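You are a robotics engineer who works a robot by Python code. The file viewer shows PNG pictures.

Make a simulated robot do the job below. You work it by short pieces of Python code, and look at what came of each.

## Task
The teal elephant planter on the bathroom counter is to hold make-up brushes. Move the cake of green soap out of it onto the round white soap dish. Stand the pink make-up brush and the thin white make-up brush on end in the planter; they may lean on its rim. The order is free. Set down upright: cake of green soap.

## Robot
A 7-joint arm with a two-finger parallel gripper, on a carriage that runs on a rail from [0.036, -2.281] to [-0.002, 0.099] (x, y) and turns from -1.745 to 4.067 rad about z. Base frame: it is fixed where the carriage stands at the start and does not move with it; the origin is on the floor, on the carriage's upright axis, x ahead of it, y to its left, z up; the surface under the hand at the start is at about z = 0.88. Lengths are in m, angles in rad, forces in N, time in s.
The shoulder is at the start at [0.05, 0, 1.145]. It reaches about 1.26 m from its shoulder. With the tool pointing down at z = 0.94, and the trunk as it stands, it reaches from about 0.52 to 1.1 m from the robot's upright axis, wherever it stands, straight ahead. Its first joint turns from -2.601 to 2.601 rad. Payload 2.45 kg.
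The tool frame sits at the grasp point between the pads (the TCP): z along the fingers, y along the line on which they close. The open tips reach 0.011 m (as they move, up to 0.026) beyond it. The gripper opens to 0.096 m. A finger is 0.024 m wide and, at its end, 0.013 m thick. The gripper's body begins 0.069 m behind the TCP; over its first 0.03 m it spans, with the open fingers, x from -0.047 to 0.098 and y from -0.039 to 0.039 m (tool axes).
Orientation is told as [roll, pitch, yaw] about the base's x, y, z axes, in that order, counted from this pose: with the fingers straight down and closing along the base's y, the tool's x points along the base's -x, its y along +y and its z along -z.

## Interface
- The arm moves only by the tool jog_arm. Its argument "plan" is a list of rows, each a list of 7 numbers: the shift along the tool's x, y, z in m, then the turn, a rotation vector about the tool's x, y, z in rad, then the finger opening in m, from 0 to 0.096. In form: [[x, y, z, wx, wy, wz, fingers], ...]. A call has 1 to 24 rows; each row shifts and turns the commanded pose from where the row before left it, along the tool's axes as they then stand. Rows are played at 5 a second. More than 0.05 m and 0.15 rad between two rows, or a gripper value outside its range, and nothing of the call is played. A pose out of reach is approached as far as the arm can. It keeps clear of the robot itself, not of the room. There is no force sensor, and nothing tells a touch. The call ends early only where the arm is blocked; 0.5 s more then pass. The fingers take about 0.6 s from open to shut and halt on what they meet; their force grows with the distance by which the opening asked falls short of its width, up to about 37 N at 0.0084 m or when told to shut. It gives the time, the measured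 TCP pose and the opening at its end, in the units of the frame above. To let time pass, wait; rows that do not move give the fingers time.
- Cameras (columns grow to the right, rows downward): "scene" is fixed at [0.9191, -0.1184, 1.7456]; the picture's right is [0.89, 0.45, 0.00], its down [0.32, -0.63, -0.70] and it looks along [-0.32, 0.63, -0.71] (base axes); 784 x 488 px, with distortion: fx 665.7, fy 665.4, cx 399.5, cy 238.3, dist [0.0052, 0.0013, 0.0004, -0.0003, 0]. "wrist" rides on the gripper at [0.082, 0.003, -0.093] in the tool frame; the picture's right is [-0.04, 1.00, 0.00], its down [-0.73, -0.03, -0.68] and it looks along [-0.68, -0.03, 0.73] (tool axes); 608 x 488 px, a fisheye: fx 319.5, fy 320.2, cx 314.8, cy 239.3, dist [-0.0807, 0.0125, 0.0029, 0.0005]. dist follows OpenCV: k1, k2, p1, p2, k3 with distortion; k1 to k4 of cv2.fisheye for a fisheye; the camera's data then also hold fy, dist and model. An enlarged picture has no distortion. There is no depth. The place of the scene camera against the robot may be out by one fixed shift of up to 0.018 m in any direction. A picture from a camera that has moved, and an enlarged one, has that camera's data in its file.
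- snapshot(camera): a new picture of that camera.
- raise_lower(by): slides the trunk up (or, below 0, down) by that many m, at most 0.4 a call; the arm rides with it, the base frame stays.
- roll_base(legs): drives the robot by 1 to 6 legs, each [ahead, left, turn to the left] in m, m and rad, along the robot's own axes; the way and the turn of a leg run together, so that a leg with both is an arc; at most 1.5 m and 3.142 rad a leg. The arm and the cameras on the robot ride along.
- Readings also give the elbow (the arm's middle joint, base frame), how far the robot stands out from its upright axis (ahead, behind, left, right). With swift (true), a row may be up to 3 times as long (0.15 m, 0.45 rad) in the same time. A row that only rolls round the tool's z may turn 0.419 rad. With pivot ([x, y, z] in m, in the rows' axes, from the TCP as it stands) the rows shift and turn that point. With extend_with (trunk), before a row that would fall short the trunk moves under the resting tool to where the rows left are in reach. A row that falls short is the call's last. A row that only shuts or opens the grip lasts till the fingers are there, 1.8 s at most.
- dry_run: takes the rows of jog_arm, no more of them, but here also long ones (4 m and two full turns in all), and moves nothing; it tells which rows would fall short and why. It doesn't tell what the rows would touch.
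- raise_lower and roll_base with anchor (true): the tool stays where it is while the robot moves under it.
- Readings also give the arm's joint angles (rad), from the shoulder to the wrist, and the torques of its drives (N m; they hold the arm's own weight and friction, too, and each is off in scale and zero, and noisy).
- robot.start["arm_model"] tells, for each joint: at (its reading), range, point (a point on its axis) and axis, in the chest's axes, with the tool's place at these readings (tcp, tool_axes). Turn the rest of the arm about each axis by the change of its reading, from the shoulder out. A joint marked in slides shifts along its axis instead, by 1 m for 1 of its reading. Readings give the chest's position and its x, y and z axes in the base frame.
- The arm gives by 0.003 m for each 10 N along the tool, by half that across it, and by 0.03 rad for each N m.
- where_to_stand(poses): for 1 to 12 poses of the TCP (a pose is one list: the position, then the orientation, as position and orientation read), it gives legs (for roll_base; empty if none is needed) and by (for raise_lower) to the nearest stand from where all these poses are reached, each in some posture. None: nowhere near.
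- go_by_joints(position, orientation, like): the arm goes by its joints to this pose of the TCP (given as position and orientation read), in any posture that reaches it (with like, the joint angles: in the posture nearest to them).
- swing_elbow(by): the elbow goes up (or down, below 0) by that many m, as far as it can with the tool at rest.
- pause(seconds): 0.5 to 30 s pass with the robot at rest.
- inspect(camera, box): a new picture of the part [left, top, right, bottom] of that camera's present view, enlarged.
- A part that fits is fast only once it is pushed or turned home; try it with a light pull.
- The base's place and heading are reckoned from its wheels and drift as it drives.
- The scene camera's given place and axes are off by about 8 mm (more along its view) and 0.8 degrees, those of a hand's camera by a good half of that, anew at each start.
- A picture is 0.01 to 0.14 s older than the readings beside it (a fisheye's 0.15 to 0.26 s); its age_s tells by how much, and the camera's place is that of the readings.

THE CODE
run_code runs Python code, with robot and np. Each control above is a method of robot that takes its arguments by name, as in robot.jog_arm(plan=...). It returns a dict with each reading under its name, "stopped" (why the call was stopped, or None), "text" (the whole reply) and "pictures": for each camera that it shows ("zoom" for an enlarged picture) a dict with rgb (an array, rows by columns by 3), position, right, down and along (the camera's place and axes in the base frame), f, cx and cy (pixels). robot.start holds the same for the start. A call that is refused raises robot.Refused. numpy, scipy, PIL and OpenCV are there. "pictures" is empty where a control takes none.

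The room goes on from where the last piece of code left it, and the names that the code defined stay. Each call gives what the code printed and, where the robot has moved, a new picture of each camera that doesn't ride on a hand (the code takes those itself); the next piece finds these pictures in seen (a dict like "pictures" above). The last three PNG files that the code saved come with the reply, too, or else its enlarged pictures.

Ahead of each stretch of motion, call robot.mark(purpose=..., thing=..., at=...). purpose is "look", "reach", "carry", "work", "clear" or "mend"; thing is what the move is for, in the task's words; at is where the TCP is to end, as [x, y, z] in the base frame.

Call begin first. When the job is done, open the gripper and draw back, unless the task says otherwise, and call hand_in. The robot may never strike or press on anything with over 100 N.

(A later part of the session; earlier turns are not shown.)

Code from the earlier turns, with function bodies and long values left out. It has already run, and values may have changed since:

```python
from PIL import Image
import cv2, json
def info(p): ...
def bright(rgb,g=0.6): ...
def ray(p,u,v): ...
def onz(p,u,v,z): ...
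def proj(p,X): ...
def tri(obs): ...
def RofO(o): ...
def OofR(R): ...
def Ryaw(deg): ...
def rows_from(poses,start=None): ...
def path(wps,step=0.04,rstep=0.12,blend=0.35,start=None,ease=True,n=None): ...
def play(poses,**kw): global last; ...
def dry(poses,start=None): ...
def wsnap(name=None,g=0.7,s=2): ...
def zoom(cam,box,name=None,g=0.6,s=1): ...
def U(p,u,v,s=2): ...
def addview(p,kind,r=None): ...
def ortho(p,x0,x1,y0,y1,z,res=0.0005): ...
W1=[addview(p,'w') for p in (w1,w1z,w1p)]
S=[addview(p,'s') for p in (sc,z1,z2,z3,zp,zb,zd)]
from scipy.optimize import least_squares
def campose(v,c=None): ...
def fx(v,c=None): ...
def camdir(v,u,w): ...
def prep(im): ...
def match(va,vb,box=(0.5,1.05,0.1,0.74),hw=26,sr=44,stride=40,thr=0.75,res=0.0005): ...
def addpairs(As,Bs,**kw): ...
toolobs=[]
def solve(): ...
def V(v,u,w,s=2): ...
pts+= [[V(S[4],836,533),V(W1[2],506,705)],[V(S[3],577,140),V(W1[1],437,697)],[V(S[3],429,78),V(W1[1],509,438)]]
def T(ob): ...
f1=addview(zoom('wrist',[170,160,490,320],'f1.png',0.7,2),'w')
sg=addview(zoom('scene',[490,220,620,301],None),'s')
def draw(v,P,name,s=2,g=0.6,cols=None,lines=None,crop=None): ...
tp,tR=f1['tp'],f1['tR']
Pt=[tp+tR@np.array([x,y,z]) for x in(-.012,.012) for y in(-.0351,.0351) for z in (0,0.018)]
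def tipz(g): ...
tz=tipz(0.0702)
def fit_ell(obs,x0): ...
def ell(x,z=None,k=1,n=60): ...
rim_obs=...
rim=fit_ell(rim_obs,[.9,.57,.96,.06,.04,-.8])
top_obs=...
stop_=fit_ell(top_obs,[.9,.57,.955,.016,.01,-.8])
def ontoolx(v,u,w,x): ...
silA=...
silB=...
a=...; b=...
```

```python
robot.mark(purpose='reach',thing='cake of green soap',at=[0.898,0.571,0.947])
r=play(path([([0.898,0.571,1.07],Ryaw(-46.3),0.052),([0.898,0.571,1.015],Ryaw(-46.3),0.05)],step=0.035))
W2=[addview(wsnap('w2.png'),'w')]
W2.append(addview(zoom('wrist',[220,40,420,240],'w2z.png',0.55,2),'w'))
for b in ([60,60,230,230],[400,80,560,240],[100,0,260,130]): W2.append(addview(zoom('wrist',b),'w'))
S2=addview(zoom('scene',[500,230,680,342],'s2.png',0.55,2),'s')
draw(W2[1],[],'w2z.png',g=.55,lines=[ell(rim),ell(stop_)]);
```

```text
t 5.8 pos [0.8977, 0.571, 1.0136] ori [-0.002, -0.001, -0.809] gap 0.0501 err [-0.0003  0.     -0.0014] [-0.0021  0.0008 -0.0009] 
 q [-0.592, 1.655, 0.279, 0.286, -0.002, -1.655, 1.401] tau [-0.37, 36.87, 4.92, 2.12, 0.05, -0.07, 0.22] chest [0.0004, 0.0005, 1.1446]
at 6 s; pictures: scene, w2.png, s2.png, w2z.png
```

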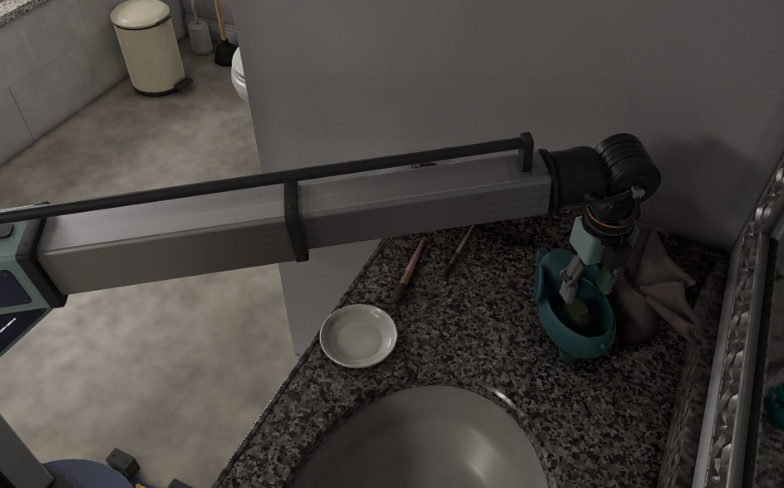

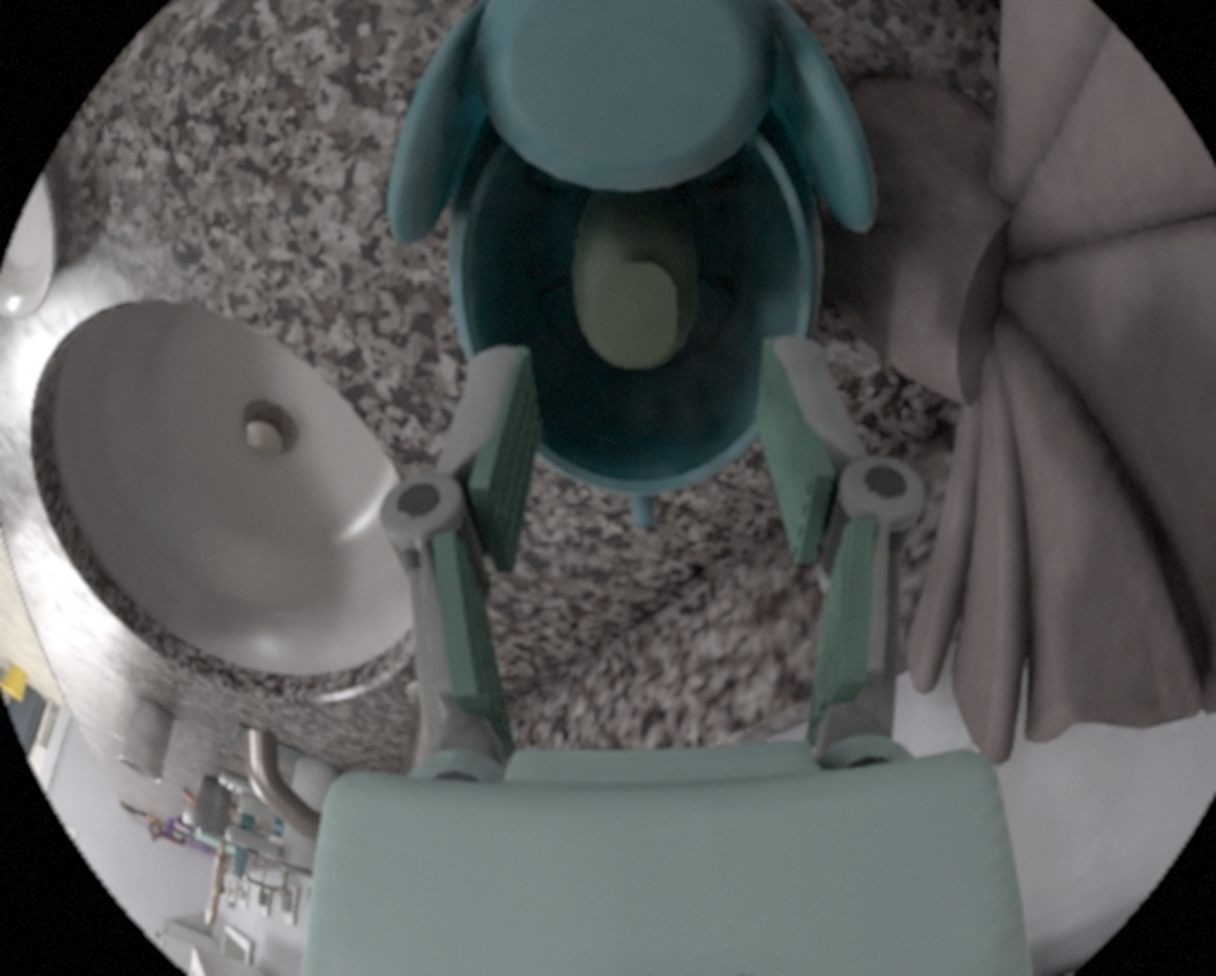

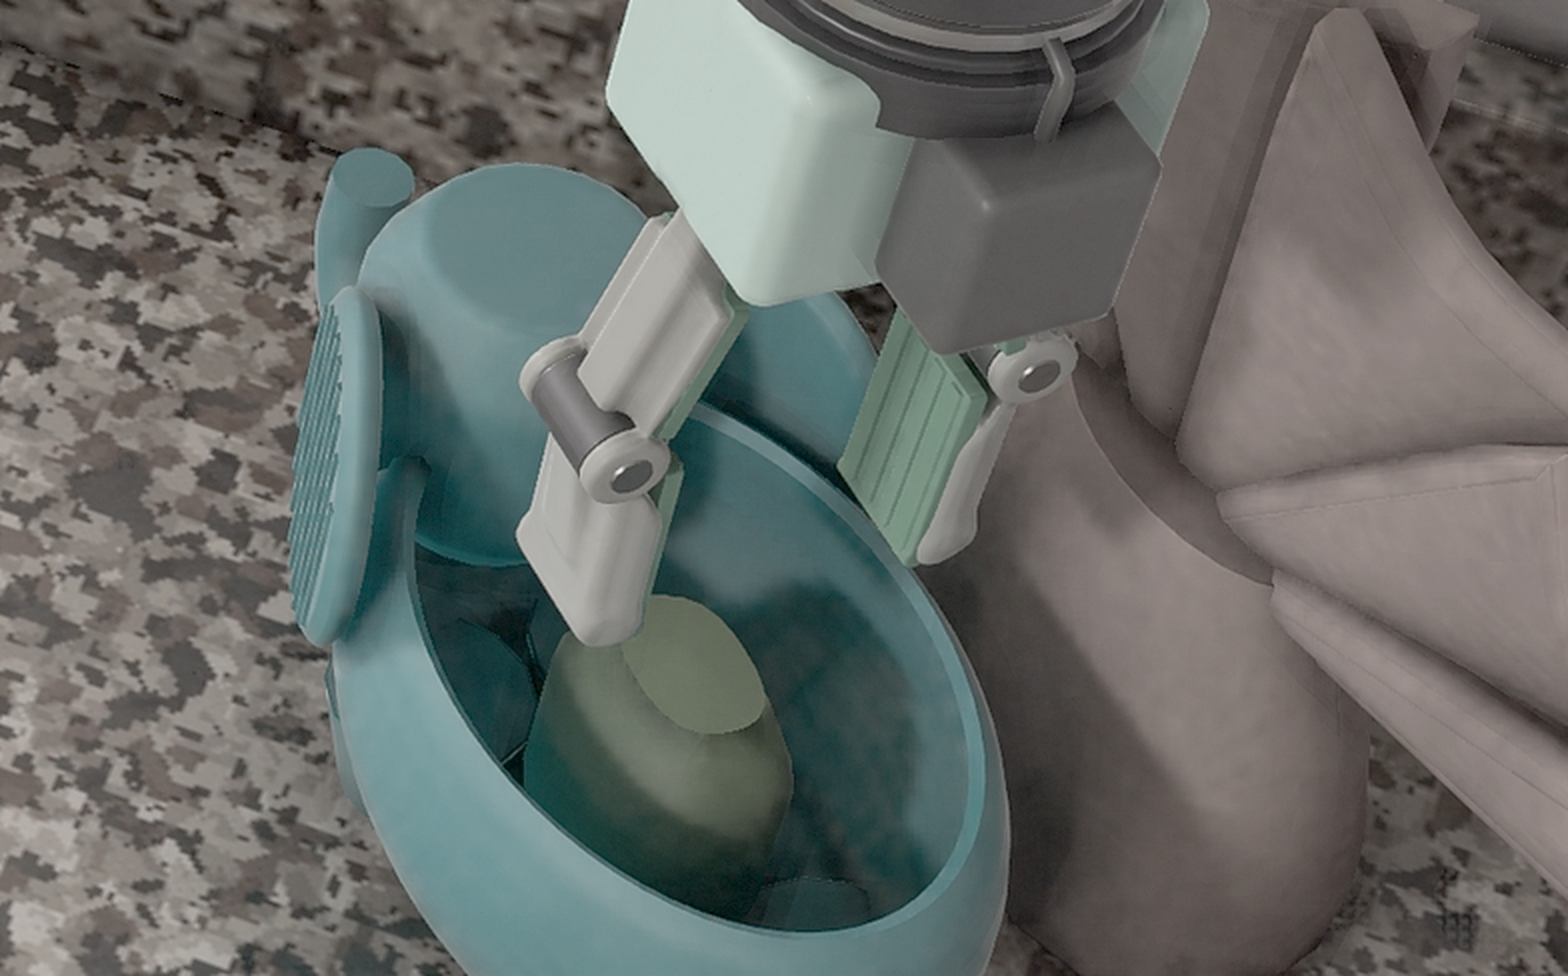

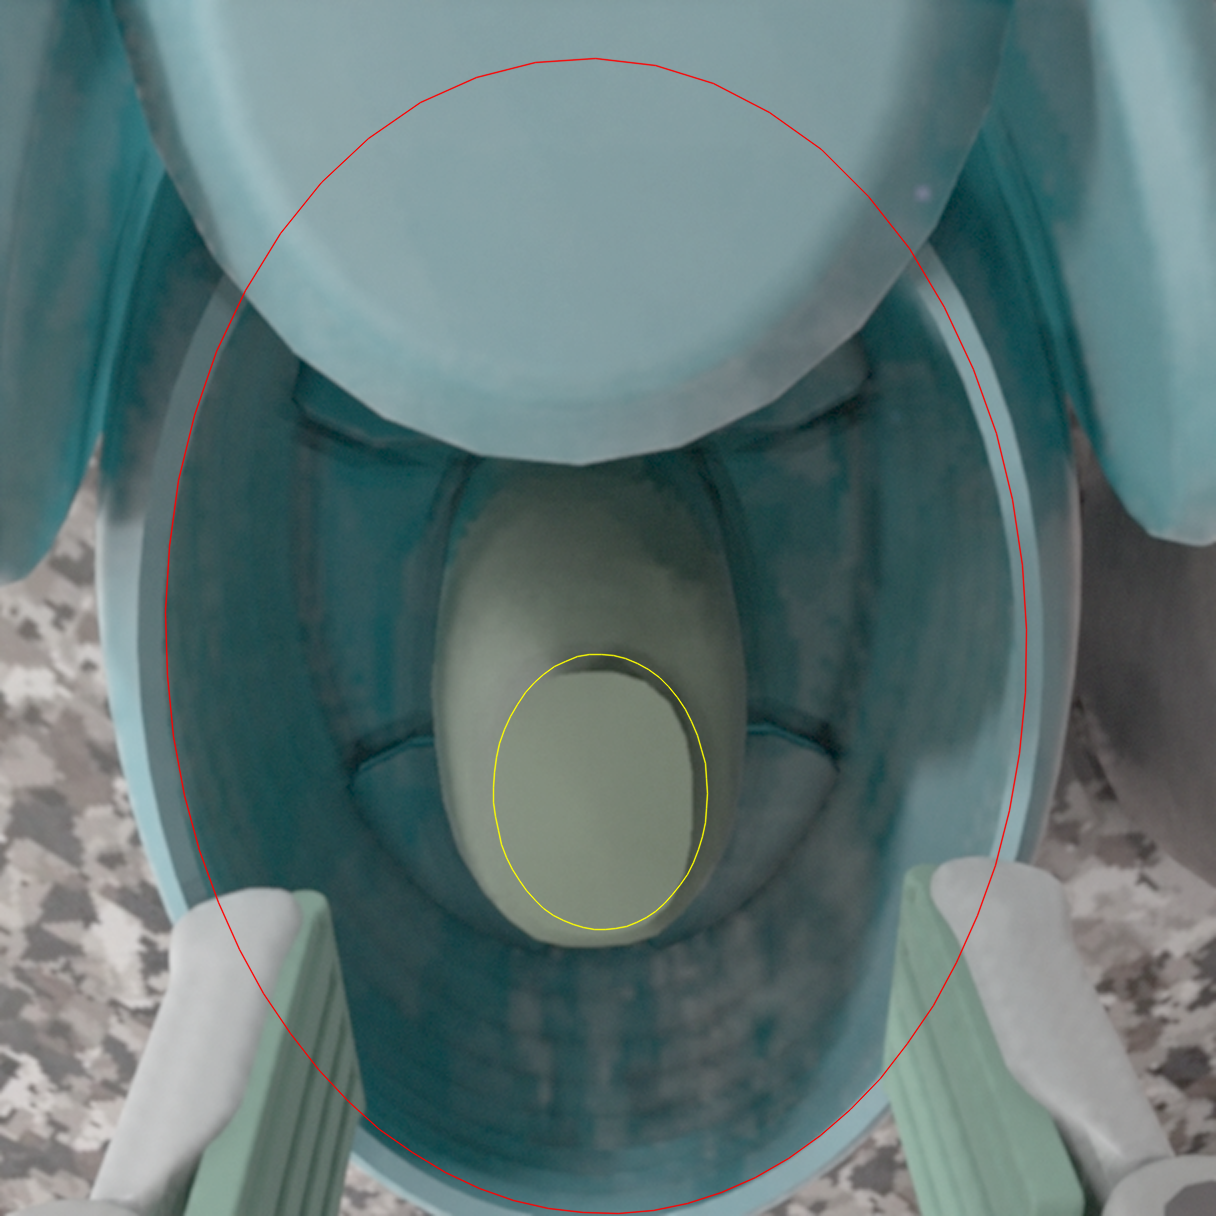

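```python
addpairs(W2[2:],[S[7],S[8],S[9],W1[3],W1[4]])
pts[0].append(V(W2[1],592,800)); pts.pop(1)
tz=tipz(0.0501)
for v,u,w,X in [(W2[1],328,896,(.012,-.025,tz)),(W2[1],905,870,(.012,.025,tz)),(S2,838,467,(.012,.025,tz)),(S2,908,567,(-.012,.025,tz))]: toolobs.append((*V(v,u,w),X,0.001))
solve()
rim_obs.append((W2[1],[(235,300),(190,430),(168,560),(168,700),(185,810),(210,890),(370,1135),(450,1185),(760,1160),(870,1095),(992,850),(1012,740),(1013,590),(993,450),(960,360),(920,290)]))
top_obs.append((W2[1],[(600,670),(660,686),(688,740),(694,810),(684,880),(655,922),(550,675),(510,715)]))
rim=fit_ell(rim_obs,rim); stop_=fit_ell(top_obs,stop_); print([T(o) for o in pts])
F=fx(W2[1])
for n,u,w,z in [('soap L',432,700,.937),('soap R',747,690,.937),('head back',580,463,.975)]: 
    P=onz(F,u/2,w/2,z); print(n,P,'tool',W2[1]['tR'].T@(P-W2[1]['tp']))
```

```text
46 [0.0001 0.0016 0.    ] | 12 [0.0001 0.0017 0.    ] | 23 [0.0002 0.0016 0.    ] | 28 [0.0002 0.0015 0.    ] | 19 [0.0002 0.0016 0.    ] | 6 [0.0002 0.0016 0.    ] | 
{'wt': array([ 0.0009, -0.0025,  0.0008]), 'wr': array([-0.0016, -0.0123,  0.0078]), 'st': array([ 0.0094, -0.0198,  0.0184]), 'sr': array([ 0.0008, -0.01  , -0.0064]), 'z': np.float64(0.8783)}
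sd [0.0006 0.0006 0.0007 0.0009 0.001  0.0014 0.0017 0.0014 0.0016 0.0013
 0.0014 0.0014 0.0007]
rms plane 0.3582737920461441 pts [0.4, 0.2, 0.6, 0.6, 0.6] tool [1.6, 1.7, 1.1, 0.7, 0.5, 0.2, 1.0, 1.4, 1.4, 1.6]
{0.0: array([ 0.0003,  0.0003, -0.0003,  0.0003, -0.0002, -0.0009]), 3.5: array([-0.0001, -0.0004,  0.0004, -0.0007,  0.0003,  0.0008]), 5.8: array([-0.0002,  0.0003, -0.0002,  0.0003, -0.0004, -0.0001])}
ell [ 0.895   0.5724  0.9583  0.0624  0.0441 -0.8124] deg -46.546956035938535 rms 0.0005602651382576478
ell [ 0.8967  0.5705  0.9572  0.0163  0.0116 -0.8138] deg -46.62878589693413 rms 0.0003619861224052815
[(array([0.8964, 0.5711, 0.9563]), [0.0002, 0.0001, 0.0003]), (array([0.8082, 0.6659, 0.9511]), [0.0002, 0.0002])]
soap L [0.8807 0.5608 0.937 ] tool [ 0.0044 -0.0192  0.0766]
soap R [0.9077 0.5857 0.937 ] tool [0.0038 0.0175 0.0766]
head back [0.8687 0.6005 0.975 ] tool [ 0.0414 -0.0005  0.0386]
at 6 s; pictures: none, as the robot has not moved
```

```python
robot.mark(purpose='reach',thing='cake of green soap',at=[0.8968,0.5705,0.948])
Rs=Ryaw(-46.5); pg=np.array([0.8968,0.5705,0.948])
pp=path([(pg,Rs,0.05)],step=0.018)
pp+=[(pg,Rs,0.05),(pg,Rs,0.028)]
r=play(pp)
W3=[addview(wsnap('w3.png'),'w')]
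S3=addview(zoom('scene',[500,250,680,362],'s3.png',0.55,2),'s')
```

```text
t 8.0 pos [0.8965, 0.5693, 0.9475] ori [-0.001, -0.001, -0.809] gap 0.0359 err [-0.0003 -0.0012 -0.0005] [-0.0014  0.      0.0026] 
 q [-0.592, 1.59, 0.278, 0.284, -0.002, -1.588, 1.401] tau [-0.24, 36.43, 2.39, 0.71, -0.08, 0.05, 0.14] chest [0.0004, 0.0005, 1.1446]
at 8 s; pictures: scene, w3.png, s3.png
```

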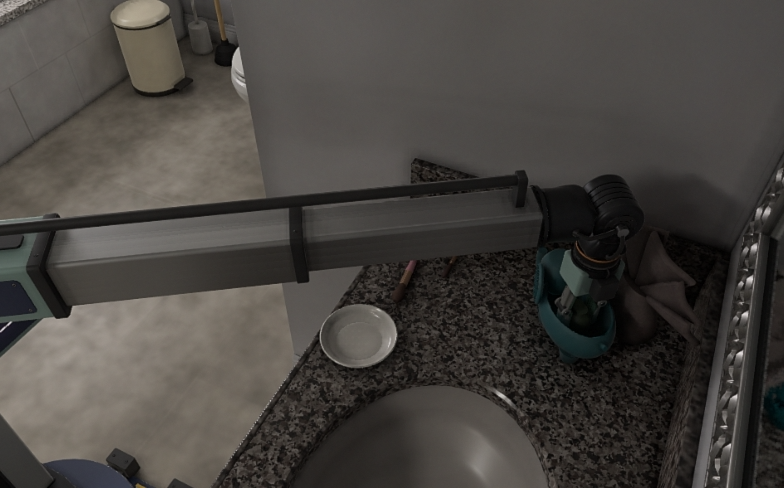

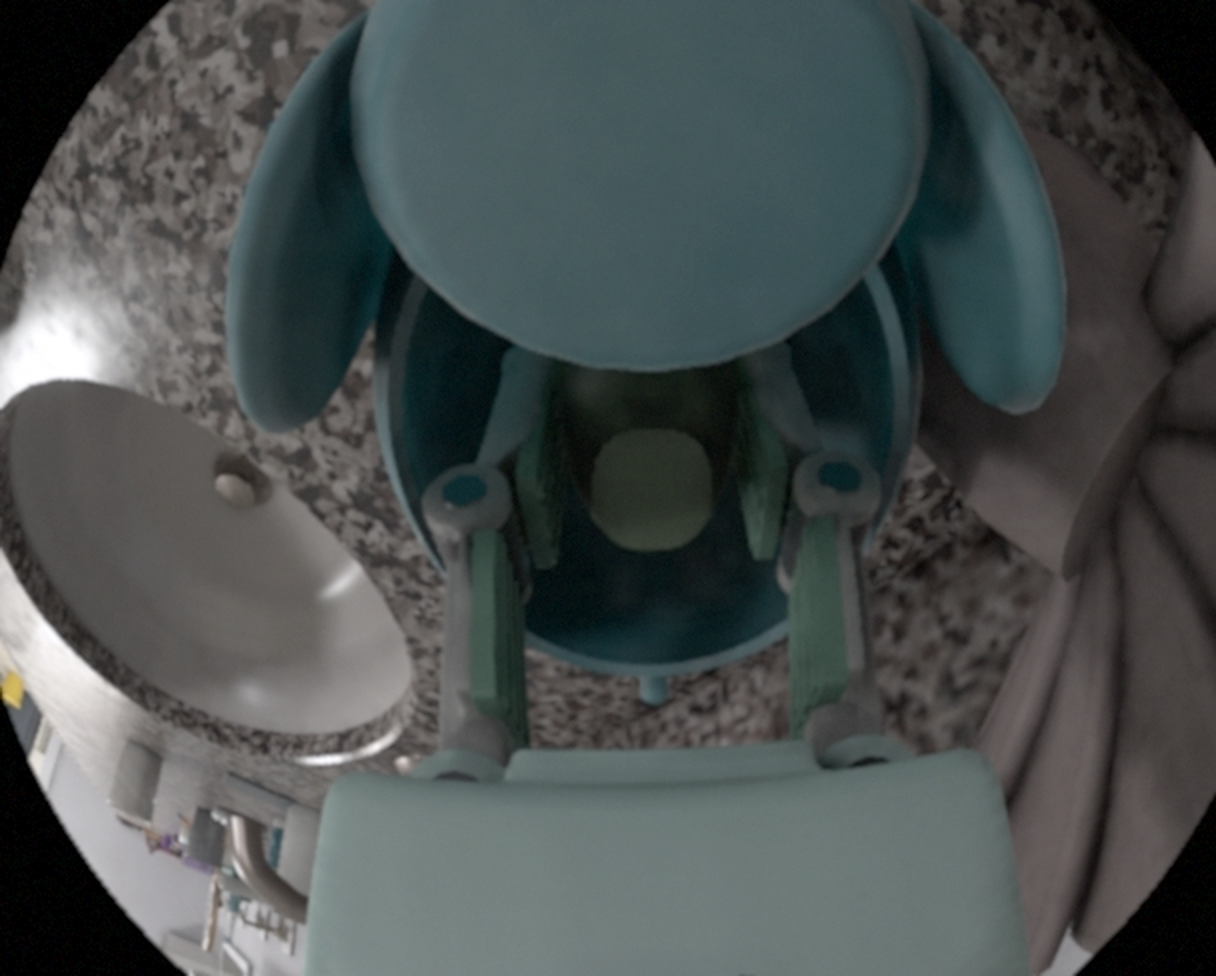

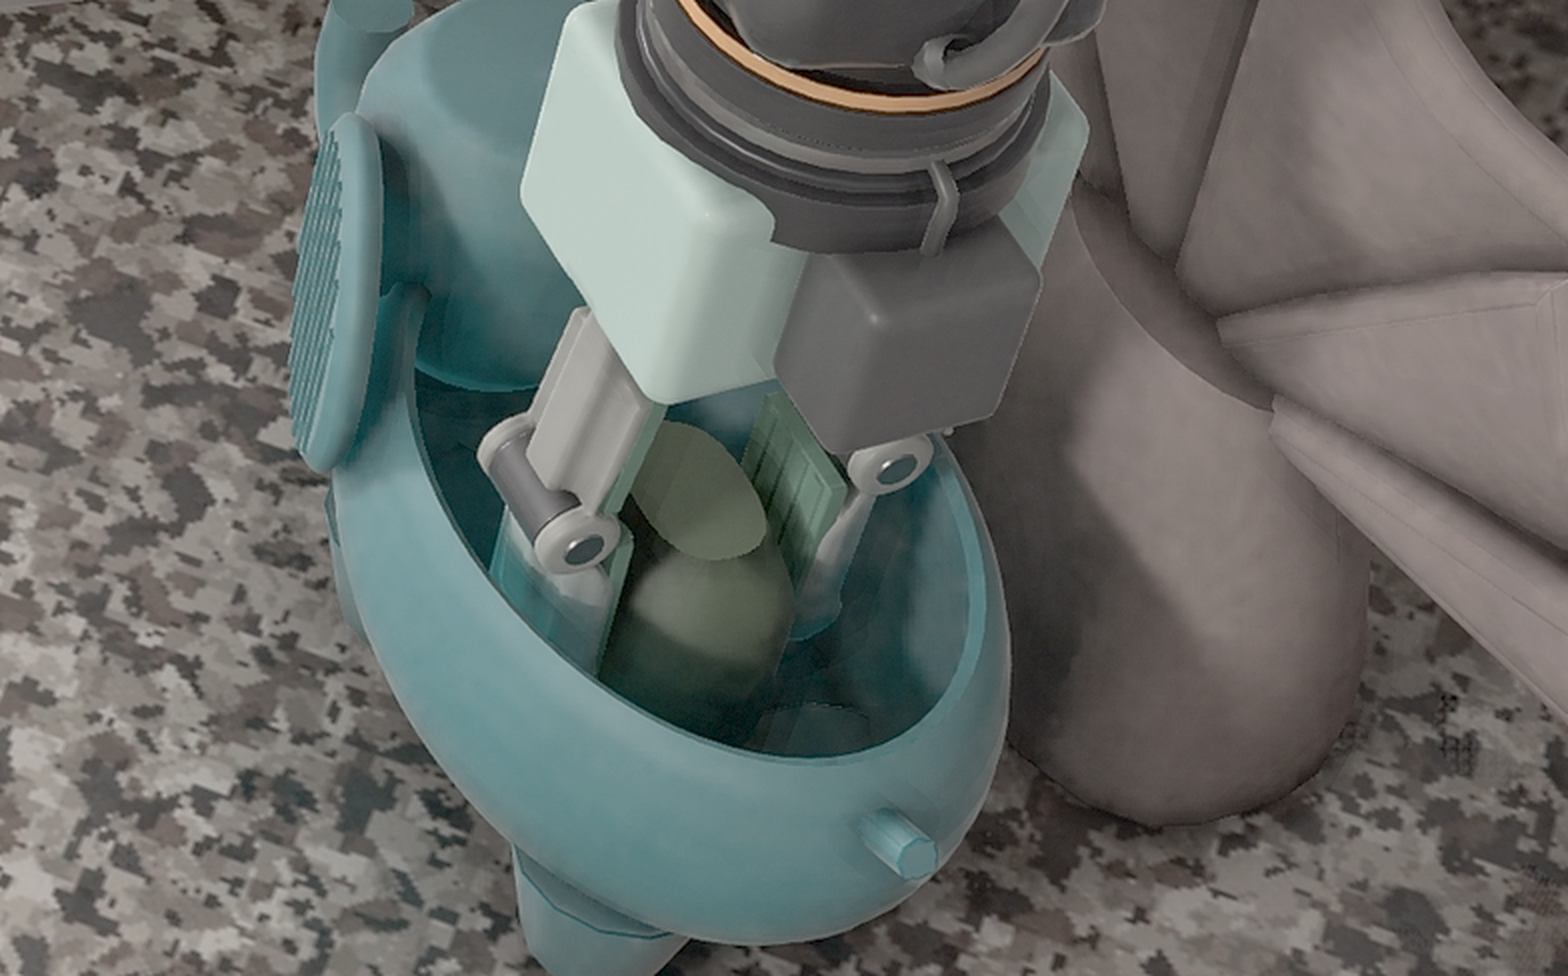

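```python
def circ(v,L,z):
    P=np.array([onz(fx(v),(u+.5)/2-.5,(w+.5)/2-.5,z)[:2] for u,w in L]); s=np.linalg.lstsq(np.c_[2*P,np.ones(len(P))],(P**2).sum(1),rcond=None)[0]; return np.r_[s[:2],np.sqrt(s[2]+s[0]**2+s[1]**2)]
dfl=[(496,550),(540,425),(650,345),(780,324),(900,345),(1005,420),(1050,540),(1010,665),(900,755),(760,781),(620,752),(525,665)]
drim=[(310,470),(345,350),(440,232),(640,133),(790,113),(945,135),(1095,218),(1185,330),(1225,470),(1190,620),(1070,755),(915,838),(760,858),(600,832),(420,735),(335,610)]
print('floor',circ(S[6],dfl,0.882))
for z in (0.89,0.895,0.9,0.905): print(z,circ(S[6],drim,z))
dc=circ(S[6],dfl,0.882)[:2]
soap_bot_below_tcp=0.9475-0.888
Rd=Ryaw(-80)
robot.mark(purpose='carry',thing='cake of green soap',at=[dc[0],dc[1],0.942])
pp=path([([0.8968,0.5700,1.0],Rs,0.028),([0.8968,0.5690,1.065],Rs,0.028),([0.80,0.49,1.07],Ryaw(-57),0.028),([dc[0]+0.01,dc[1]+0.005,1.03],Rd,0.028),([dc[0],dc[1],0.975],Rd,0.028)],step=0.033)
print(len(pp))
r=play(pp)
W4=[addview(wsnap('w4.png'),'w')]
S4=addview(zoom('scene',[290,270,450,370],'s4.png',0.6,2),'s')
```

```text
floor [0.5945 0.4066 0.0374]
0.89 [0.5912 0.4124 0.0611]
0.895 [0.5931 0.4092 0.0607]
0.9 [0.5951 0.4061 0.0604]
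0.905 [0.597  0.4029 0.06  ]
17
t 12.0 pos [0.5947, 0.4068, 0.9739] ori [0.001, -0.002, -1.394] gap 0.0359 err [ 0.0002  0.0002 -0.0011] [-0.0018 -0.0013  0.0023] 
 q [-0.641, 1.637, 0.108, 0.113, -0.002, -1.637, 2.035] tau [-0.4, 24.11, 4.39, 0.72, 0.15, 0.08, 0.09] chest [0.0004, 0.0005, 1.1446]
at 12 s; pictures: scene, w4.png, s4.png
```

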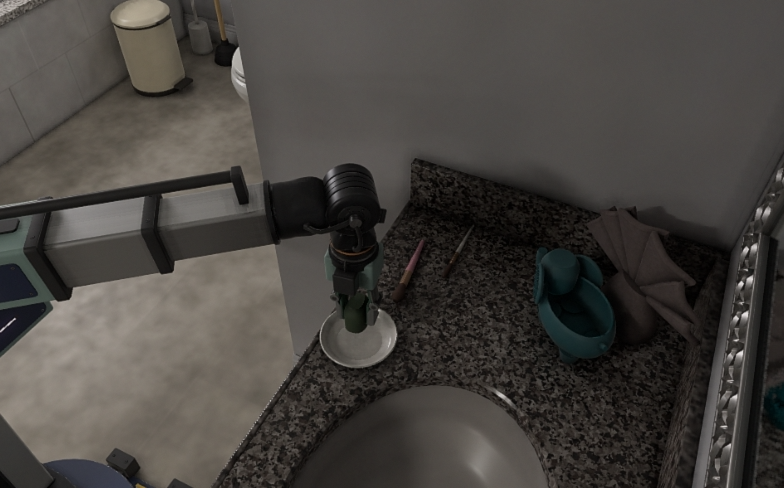

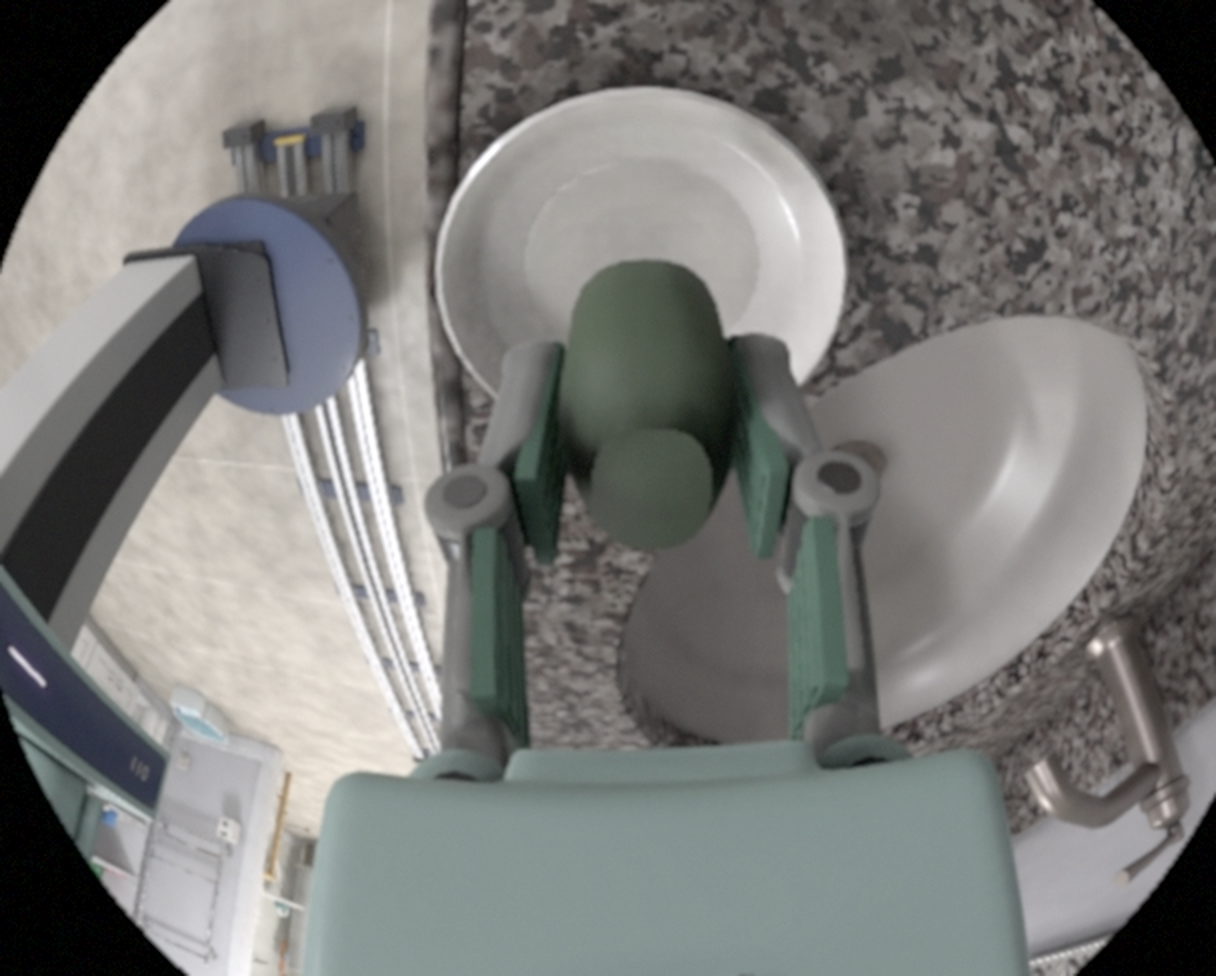

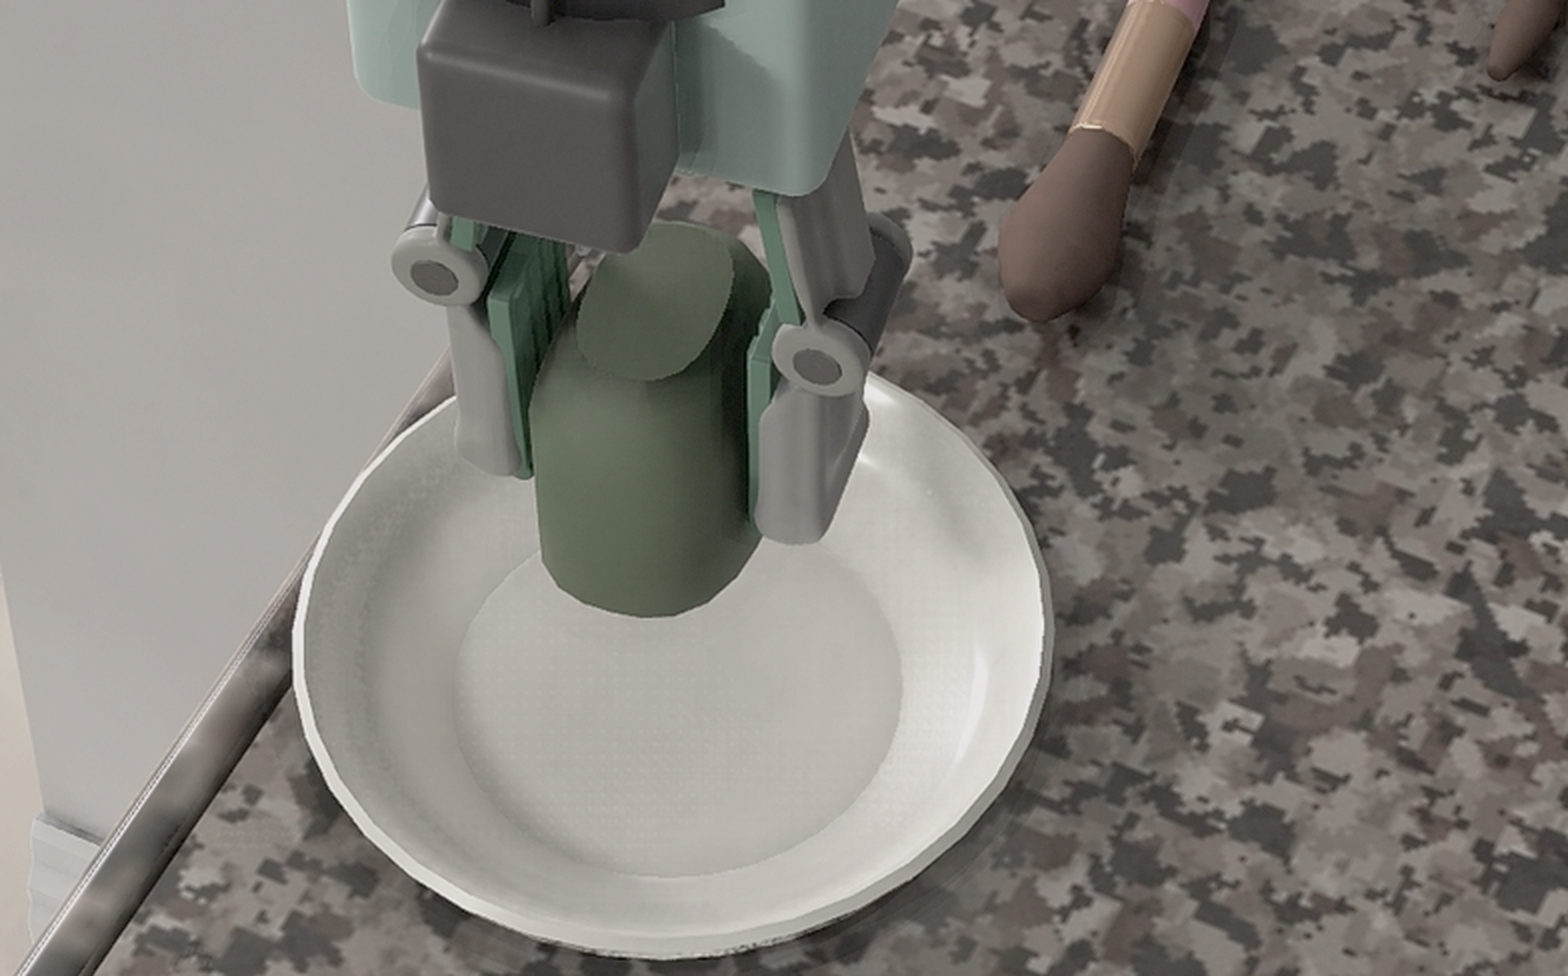

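```python
W4.append(addview(zoom('wrist',[210,30,430,230],'w4z.png',1.2,2),'w'))
for b in ([380,20,540,170],[230,0,400,60],[330,0,450,90]): W4.append(addview(zoom('wrist',b),'w'))
SE=addview(zoom('scene',[510,262,640,343],'se.png',0.42,2),'s')
S4b=addview(zoom('scene',[390,300,560,406]),'s')
addpairs(W4[2:],[S[1],S4b,S[9]])
solve()
Image.fromarray(bright(W4[3]['rgb'])).resize((1216,1216)).save('w4b.png')
```

```text
30 [-0.0004 -0.      0.    ] | 32 [-0.0002 -0.0003  0.    ] | 10 [-0.0006  0.0001  0.    ] | 3 [-0.0011  0.      0.    ] | 3 [-0.0009 -0.0002  0.    ] | 
{'wt': array([ 0.0006, -0.0029,  0.0006]), 'wr': array([-0.0018, -0.0126,  0.0069]), 'st': array([ 0.0096, -0.0195,  0.018 ]), 'sr': array([ 0.0007, -0.0103, -0.0061]), 'z': np.float64(0.8784)}
sd [0.0005 0.0005 0.0007 0.0009 0.001  0.0013 0.0016 0.0013 0.0015 0.0012
 0.0013 0.0014 0.0006]
rms plane 0.34315911573528923 pts [0.5, 0.3, 0.6, 0.6, 0.6] tool [1.5, 1.6, 1.0, 0.5, 0.3, 0.1, 1.1, 1.4, 1.5, 1.7]
{0.0: array([ 0.0004,  0.0004, -0.0004,  0.    , -0.0001, -0.0012]), 3.5: array([-0.    , -0.0001,  0.    , -0.0012,  0.0005,  0.0004]), 5.8: array([-0.0001,  0.0005, -0.0004,  0.0004, -0.0006, -0.0003]), 12.0: array([-0.0007, -0.0001,  0.0012, -0.    , -0.0006,  0.0008])}
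at 12 s; pictures: w4z.png, se.png, w4b.png
```

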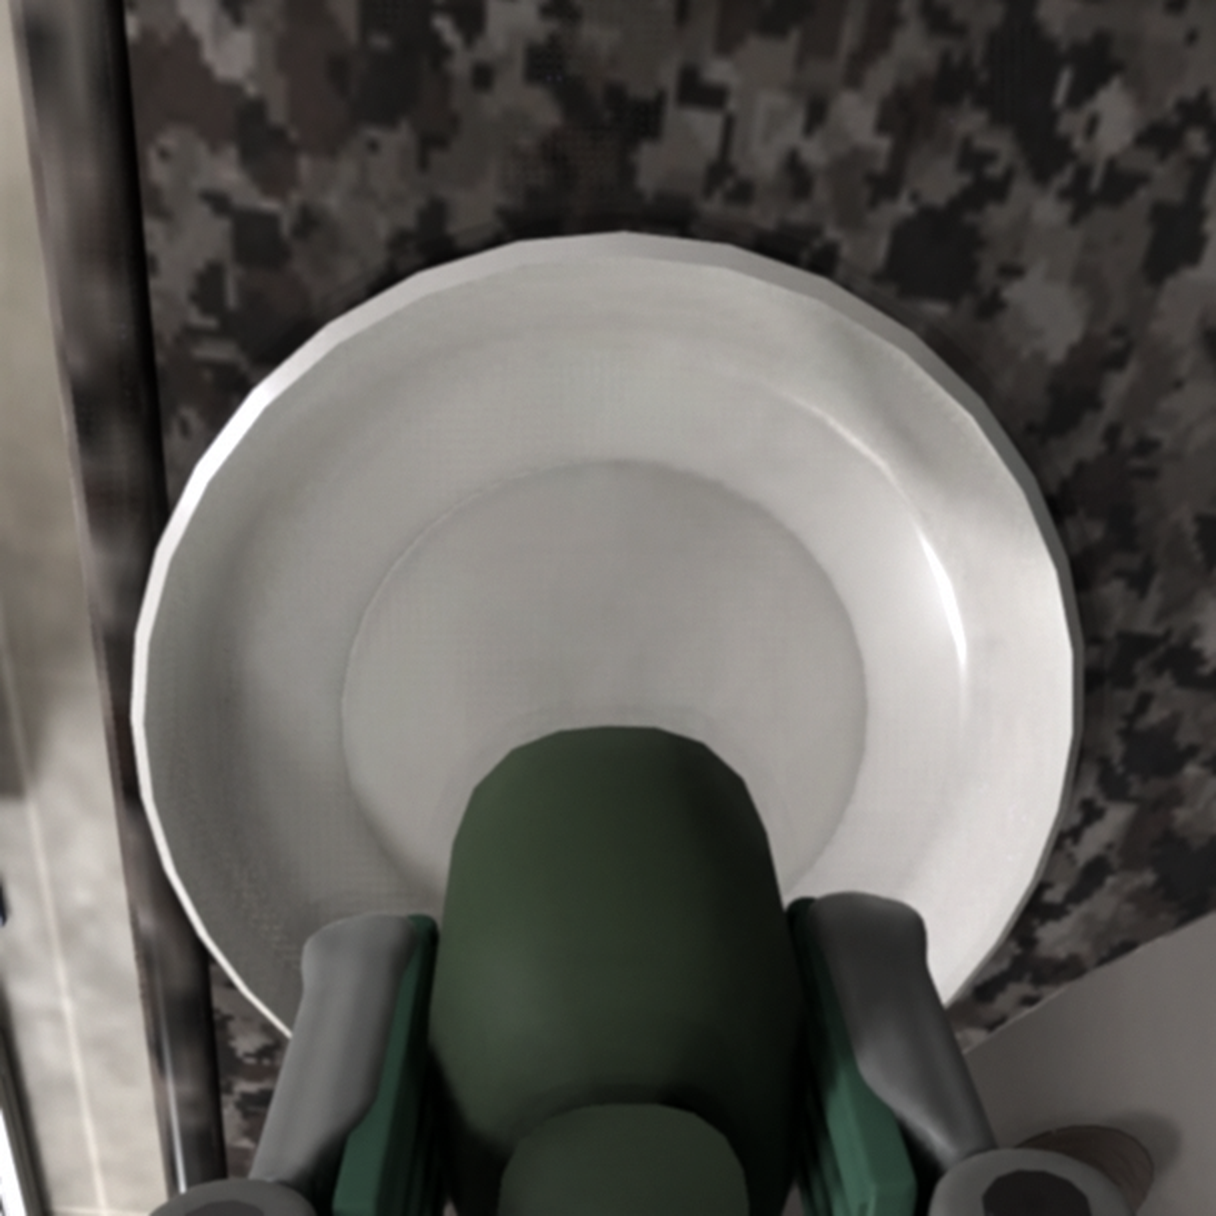

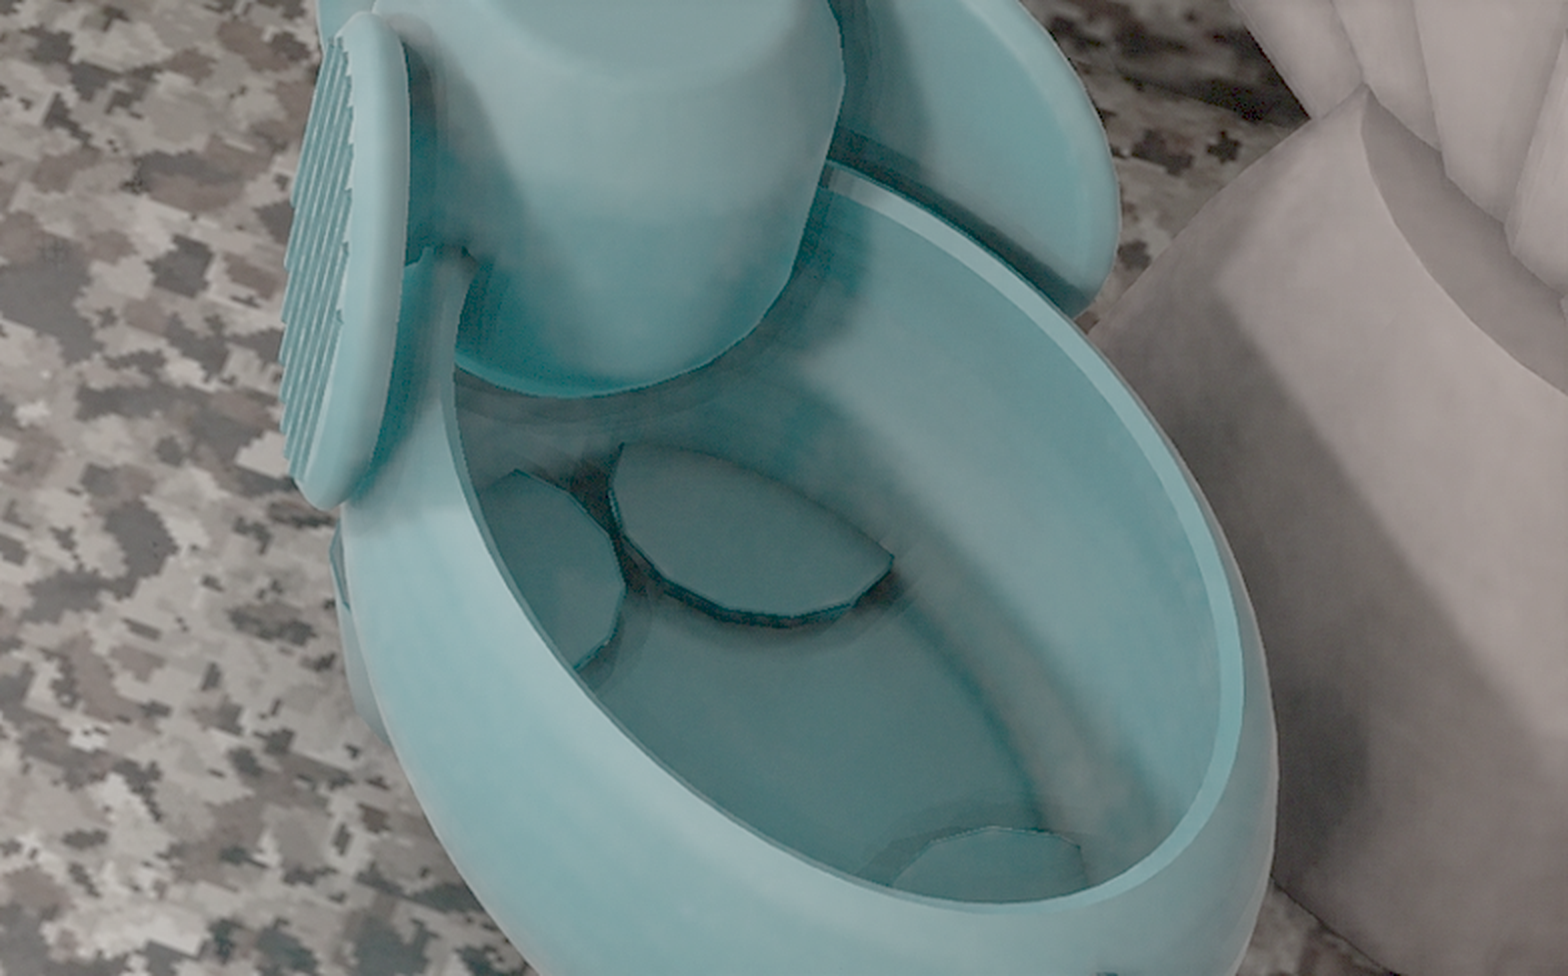

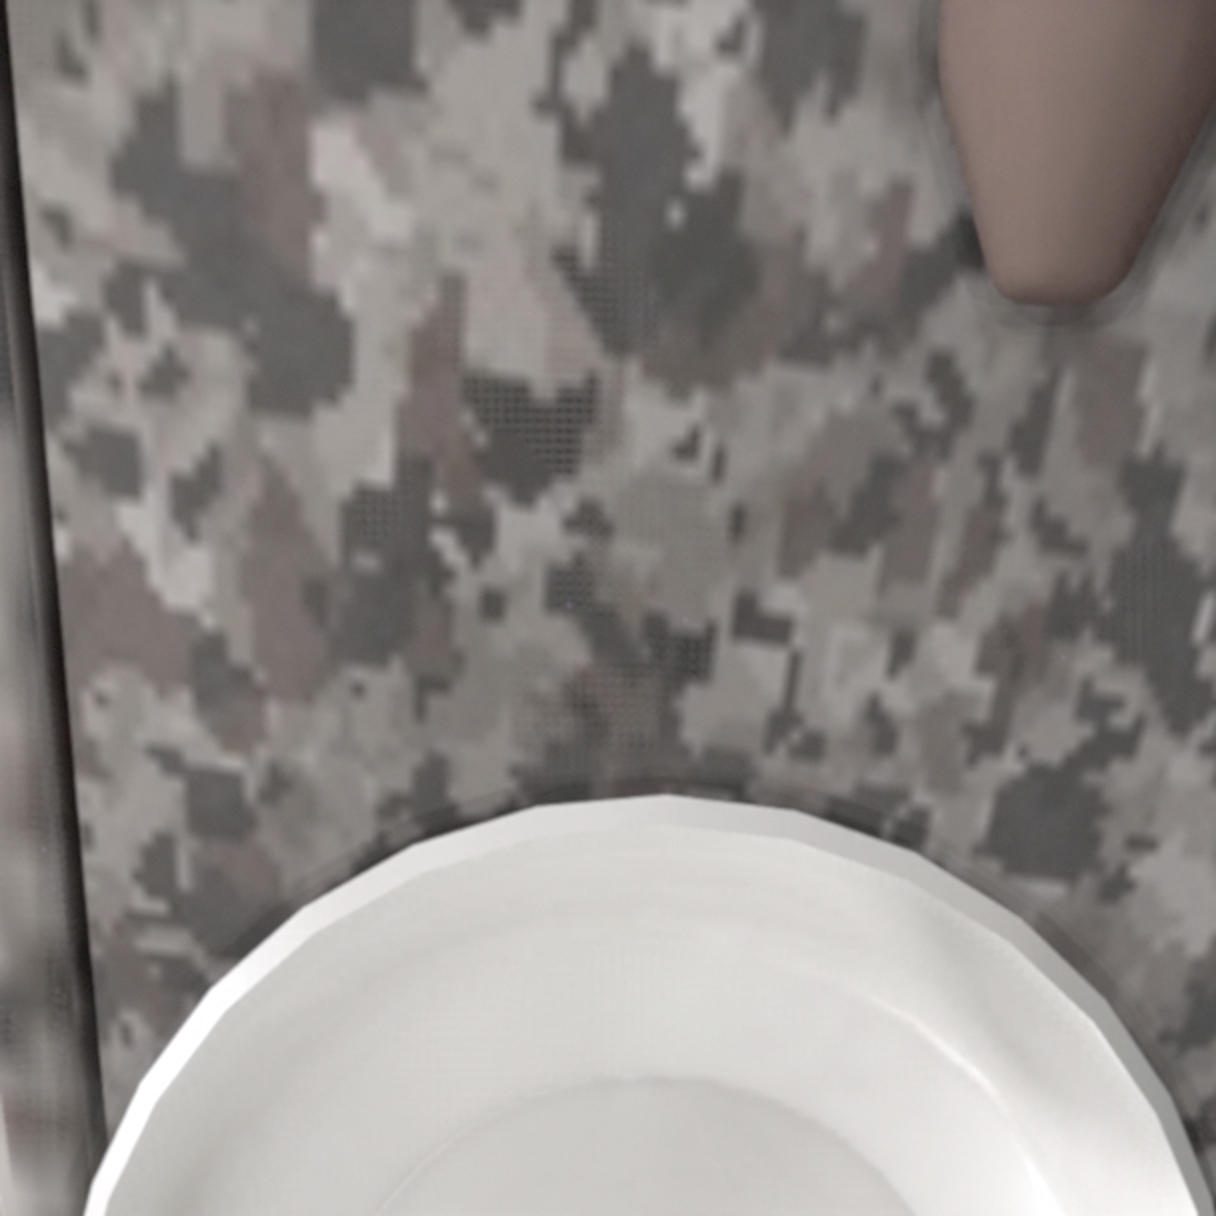

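```python
dfw=[(343,710),(370,600),(440,520),(520,474),(620,459),(720,480),(800,540),(850,625),(867,720),(845,820),(365,815),(800,880)]
for z in (0.879,0.881,0.883,0.885): print(z,circ(S[6],dfl,z),circ(W4[1],dfw,z))
def PL(P): 
    d=np.array(P)[:2]-rim[:2]; c,s=np.cos(rim[5]),np.sin(rim[5]); return np.array([c*d[0]+s*d[1],-s*d[0]+c*d[1],P[2]])   # a toward tail, b toward towel
def LP(a,b,z):
    c,s=np.cos(rim[5]),np.sin(rim[5]); return np.array([rim[0]+c*a-s*b,rim[1]+s*a+c*b,z])
rim=fit_ell(rim_obs,rim)
for n,ob in [('leg FR outer',[V(SE,891,556),V(W2[1],868,380)]),('leg RR outer',[V(SE,1078,845),V(W2[1],838,768)]),('leg FR front',[V(SE,624,443),V(W1[2],585,262)]),('legFR outer2',[V(SE,891,556),V(W1[2],700,485)])]:
    X,e=T(ob); print(n,X,e,PL(X))
flo=[(SE,[(910,605),(950,655),(990,720),(1025,790)]),(W2[1],[(300,520),(305,620),(325,710),(862,470),(865,560),(855,660),(390,850),(460,915),(520,945),(720,915),(790,845)])]
fe=fit_ell(flo,[rim[0],rim[1],.9,.05,.035,rim[5]])
for z in (0.892,0.896,0.9,0.904): print(z,[PL(onz(fx(W2[1]),u/2,w/2,z))[:2] for u,w in [(300,520),(865,560),(520,945),(352,785),(838,768),(297,400),(868,380),(420,740)]])
```

```text
0.879 [0.5938 0.4082 0.0375] [0.5968 0.4027 0.038 ]
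0.881 [0.5946 0.407  0.0375] [0.5966 0.4036 0.0376]
0.883 [0.5954 0.4057 0.0374] [0.5964 0.4045 0.0372]
0.885 [0.5961 0.4045 0.0373] [0.5962 0.4054 0.0368]
ell [ 0.8951  0.572   0.9584  0.0623  0.0441 -0.8115] deg -46.49711898079828 rms 0.0005576368548849784
leg FR outer [0.9028 0.6138 0.907 ] [0.0002, 0.0002] [-0.025   0.0343  0.907 ]
leg RR outer [0.9378 0.5775 0.9065] [0.0001, 0.0001] [0.0254 0.0348 0.9065]
leg FR front [0.8641 0.601  0.923 ] [0.0018, 0.0018] [-0.0423 -0.0026  0.923 ]
legFR outer2 [0.9027 0.6147 0.906 ] [0.0002, 0.0002] [-0.0257  0.0349  0.906 ]
ell [ 0.8962  0.5699  0.9028  0.057   0.0375 -0.8137] deg -46.62305105249381 rms 0.0007126218993068525
0.892 [array([-0.007 , -0.0386]), array([0.0019, 0.0386]), array([ 0.0626, -0.0135]), array([ 0.0324, -0.0372]), array([0.033 , 0.0372]), array([-0.0218, -0.0365]), array([-0.0208,  0.037 ]), array([ 0.0255, -0.026 ])]
0.896 [array([-0.0083, -0.0379]), array([0.0004, 0.0379]), array([ 0.0599, -0.0132]), array([ 0.0303, -0.0365]), array([0.0309, 0.0365]), array([-0.0229, -0.0358]), array([-0.0219,  0.0363]), array([ 0.0235, -0.0255])]
0.9 [array([-0.0097, -0.0371]), array([-0.0011,  0.0372]), array([ 0.0573, -0.0129]), array([ 0.0282, -0.0358]), array([0.0288, 0.0358]), array([-0.024 , -0.0351]), array([-0.023 ,  0.0357]), array([ 0.0216, -0.025 ])]
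0.904 [array([-0.011 , -0.0364]), array([-0.0026,  0.0365]), array([ 0.0546, -0.0126]), array([ 0.0261, -0.0351]), array([0.0267, 0.0352]), array([-0.0251, -0.0344]), array([-0.0241,  0.035 ]), array([ 0.0196, -0.0245])]
at 12 s; pictures: none, as the robot has not moved
```

```python
tp,tR=S4['tp'],S4['tR']
def soapring(dz,k):
    t=np.linspace(0,2*np.pi,50); return np.array([tp+tR@np.array([k*0.0163*np.cos(a)+0.0005,k*0.0116*np.sin(a)+0.0005,dz]) for a in t])
L=[soapring(-0.0095,1),soapring(0.044,1.0),soapring(0.044,1.45),soapring(0.036,1.62)]
a=draw(S4,[],'a.png',g=.6,lines=L,crop=(350,150,1000,750),s=2); b=draw(W4[1],[],'b.png',g=.6,lines=L,crop=(300,600,950,1216))
Image.fromarray(np.hstack([a,b[:600]])).save('a.png')
import os; os.remove('b.png')
```

```text
at 12 s; pictures: a.png
```

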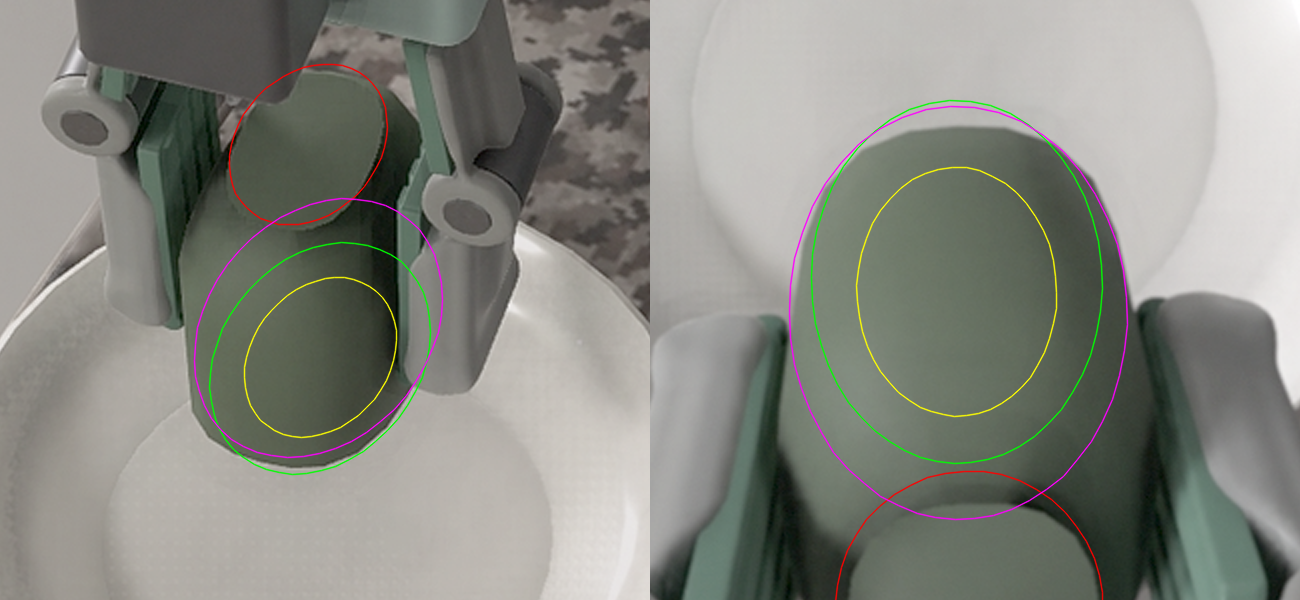

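```python
pd_=np.array([0.596,0.405,0.9285])
robot.mark(purpose='carry',thing='cake of green soap',at=pd_.tolist())
pp=[(np.array([0.5955,0.4055,z]),Rd,0.028) for z in (0.962,0.946,0.935)]+[(pd_+[0,0,0.002],Rd,0.028),(pd_,Rd,0.028)]
r=play(pp)
W5=[addview(wsnap(),'w'),addview(zoom('wrist',[210,30,430,230],'w5z.png',1.0,2),'w')]
S5=addview(zoom('scene',[290,270,450,370],'s5.png',0.6,2),'s')
```

```text
t 13.2 pos [0.5964, 0.4049, 0.9296] ori [0.001, -0.002, -1.394] gap 0.0359 err [ 0.0004 -0.0001  0.0011] [-0.0018 -0.0013  0.0023] 
 q [-0.639, 1.573, 0.106, 0.113, -0.002, -1.571, 2.032] tau [0.17, 21.05, 0.91, -1.05, -0.05, -0.07, 0.04] chest [0.0002, 0.0004, 1.1447]
at 13 s; pictures: scene, w5z.png, s5.png
```

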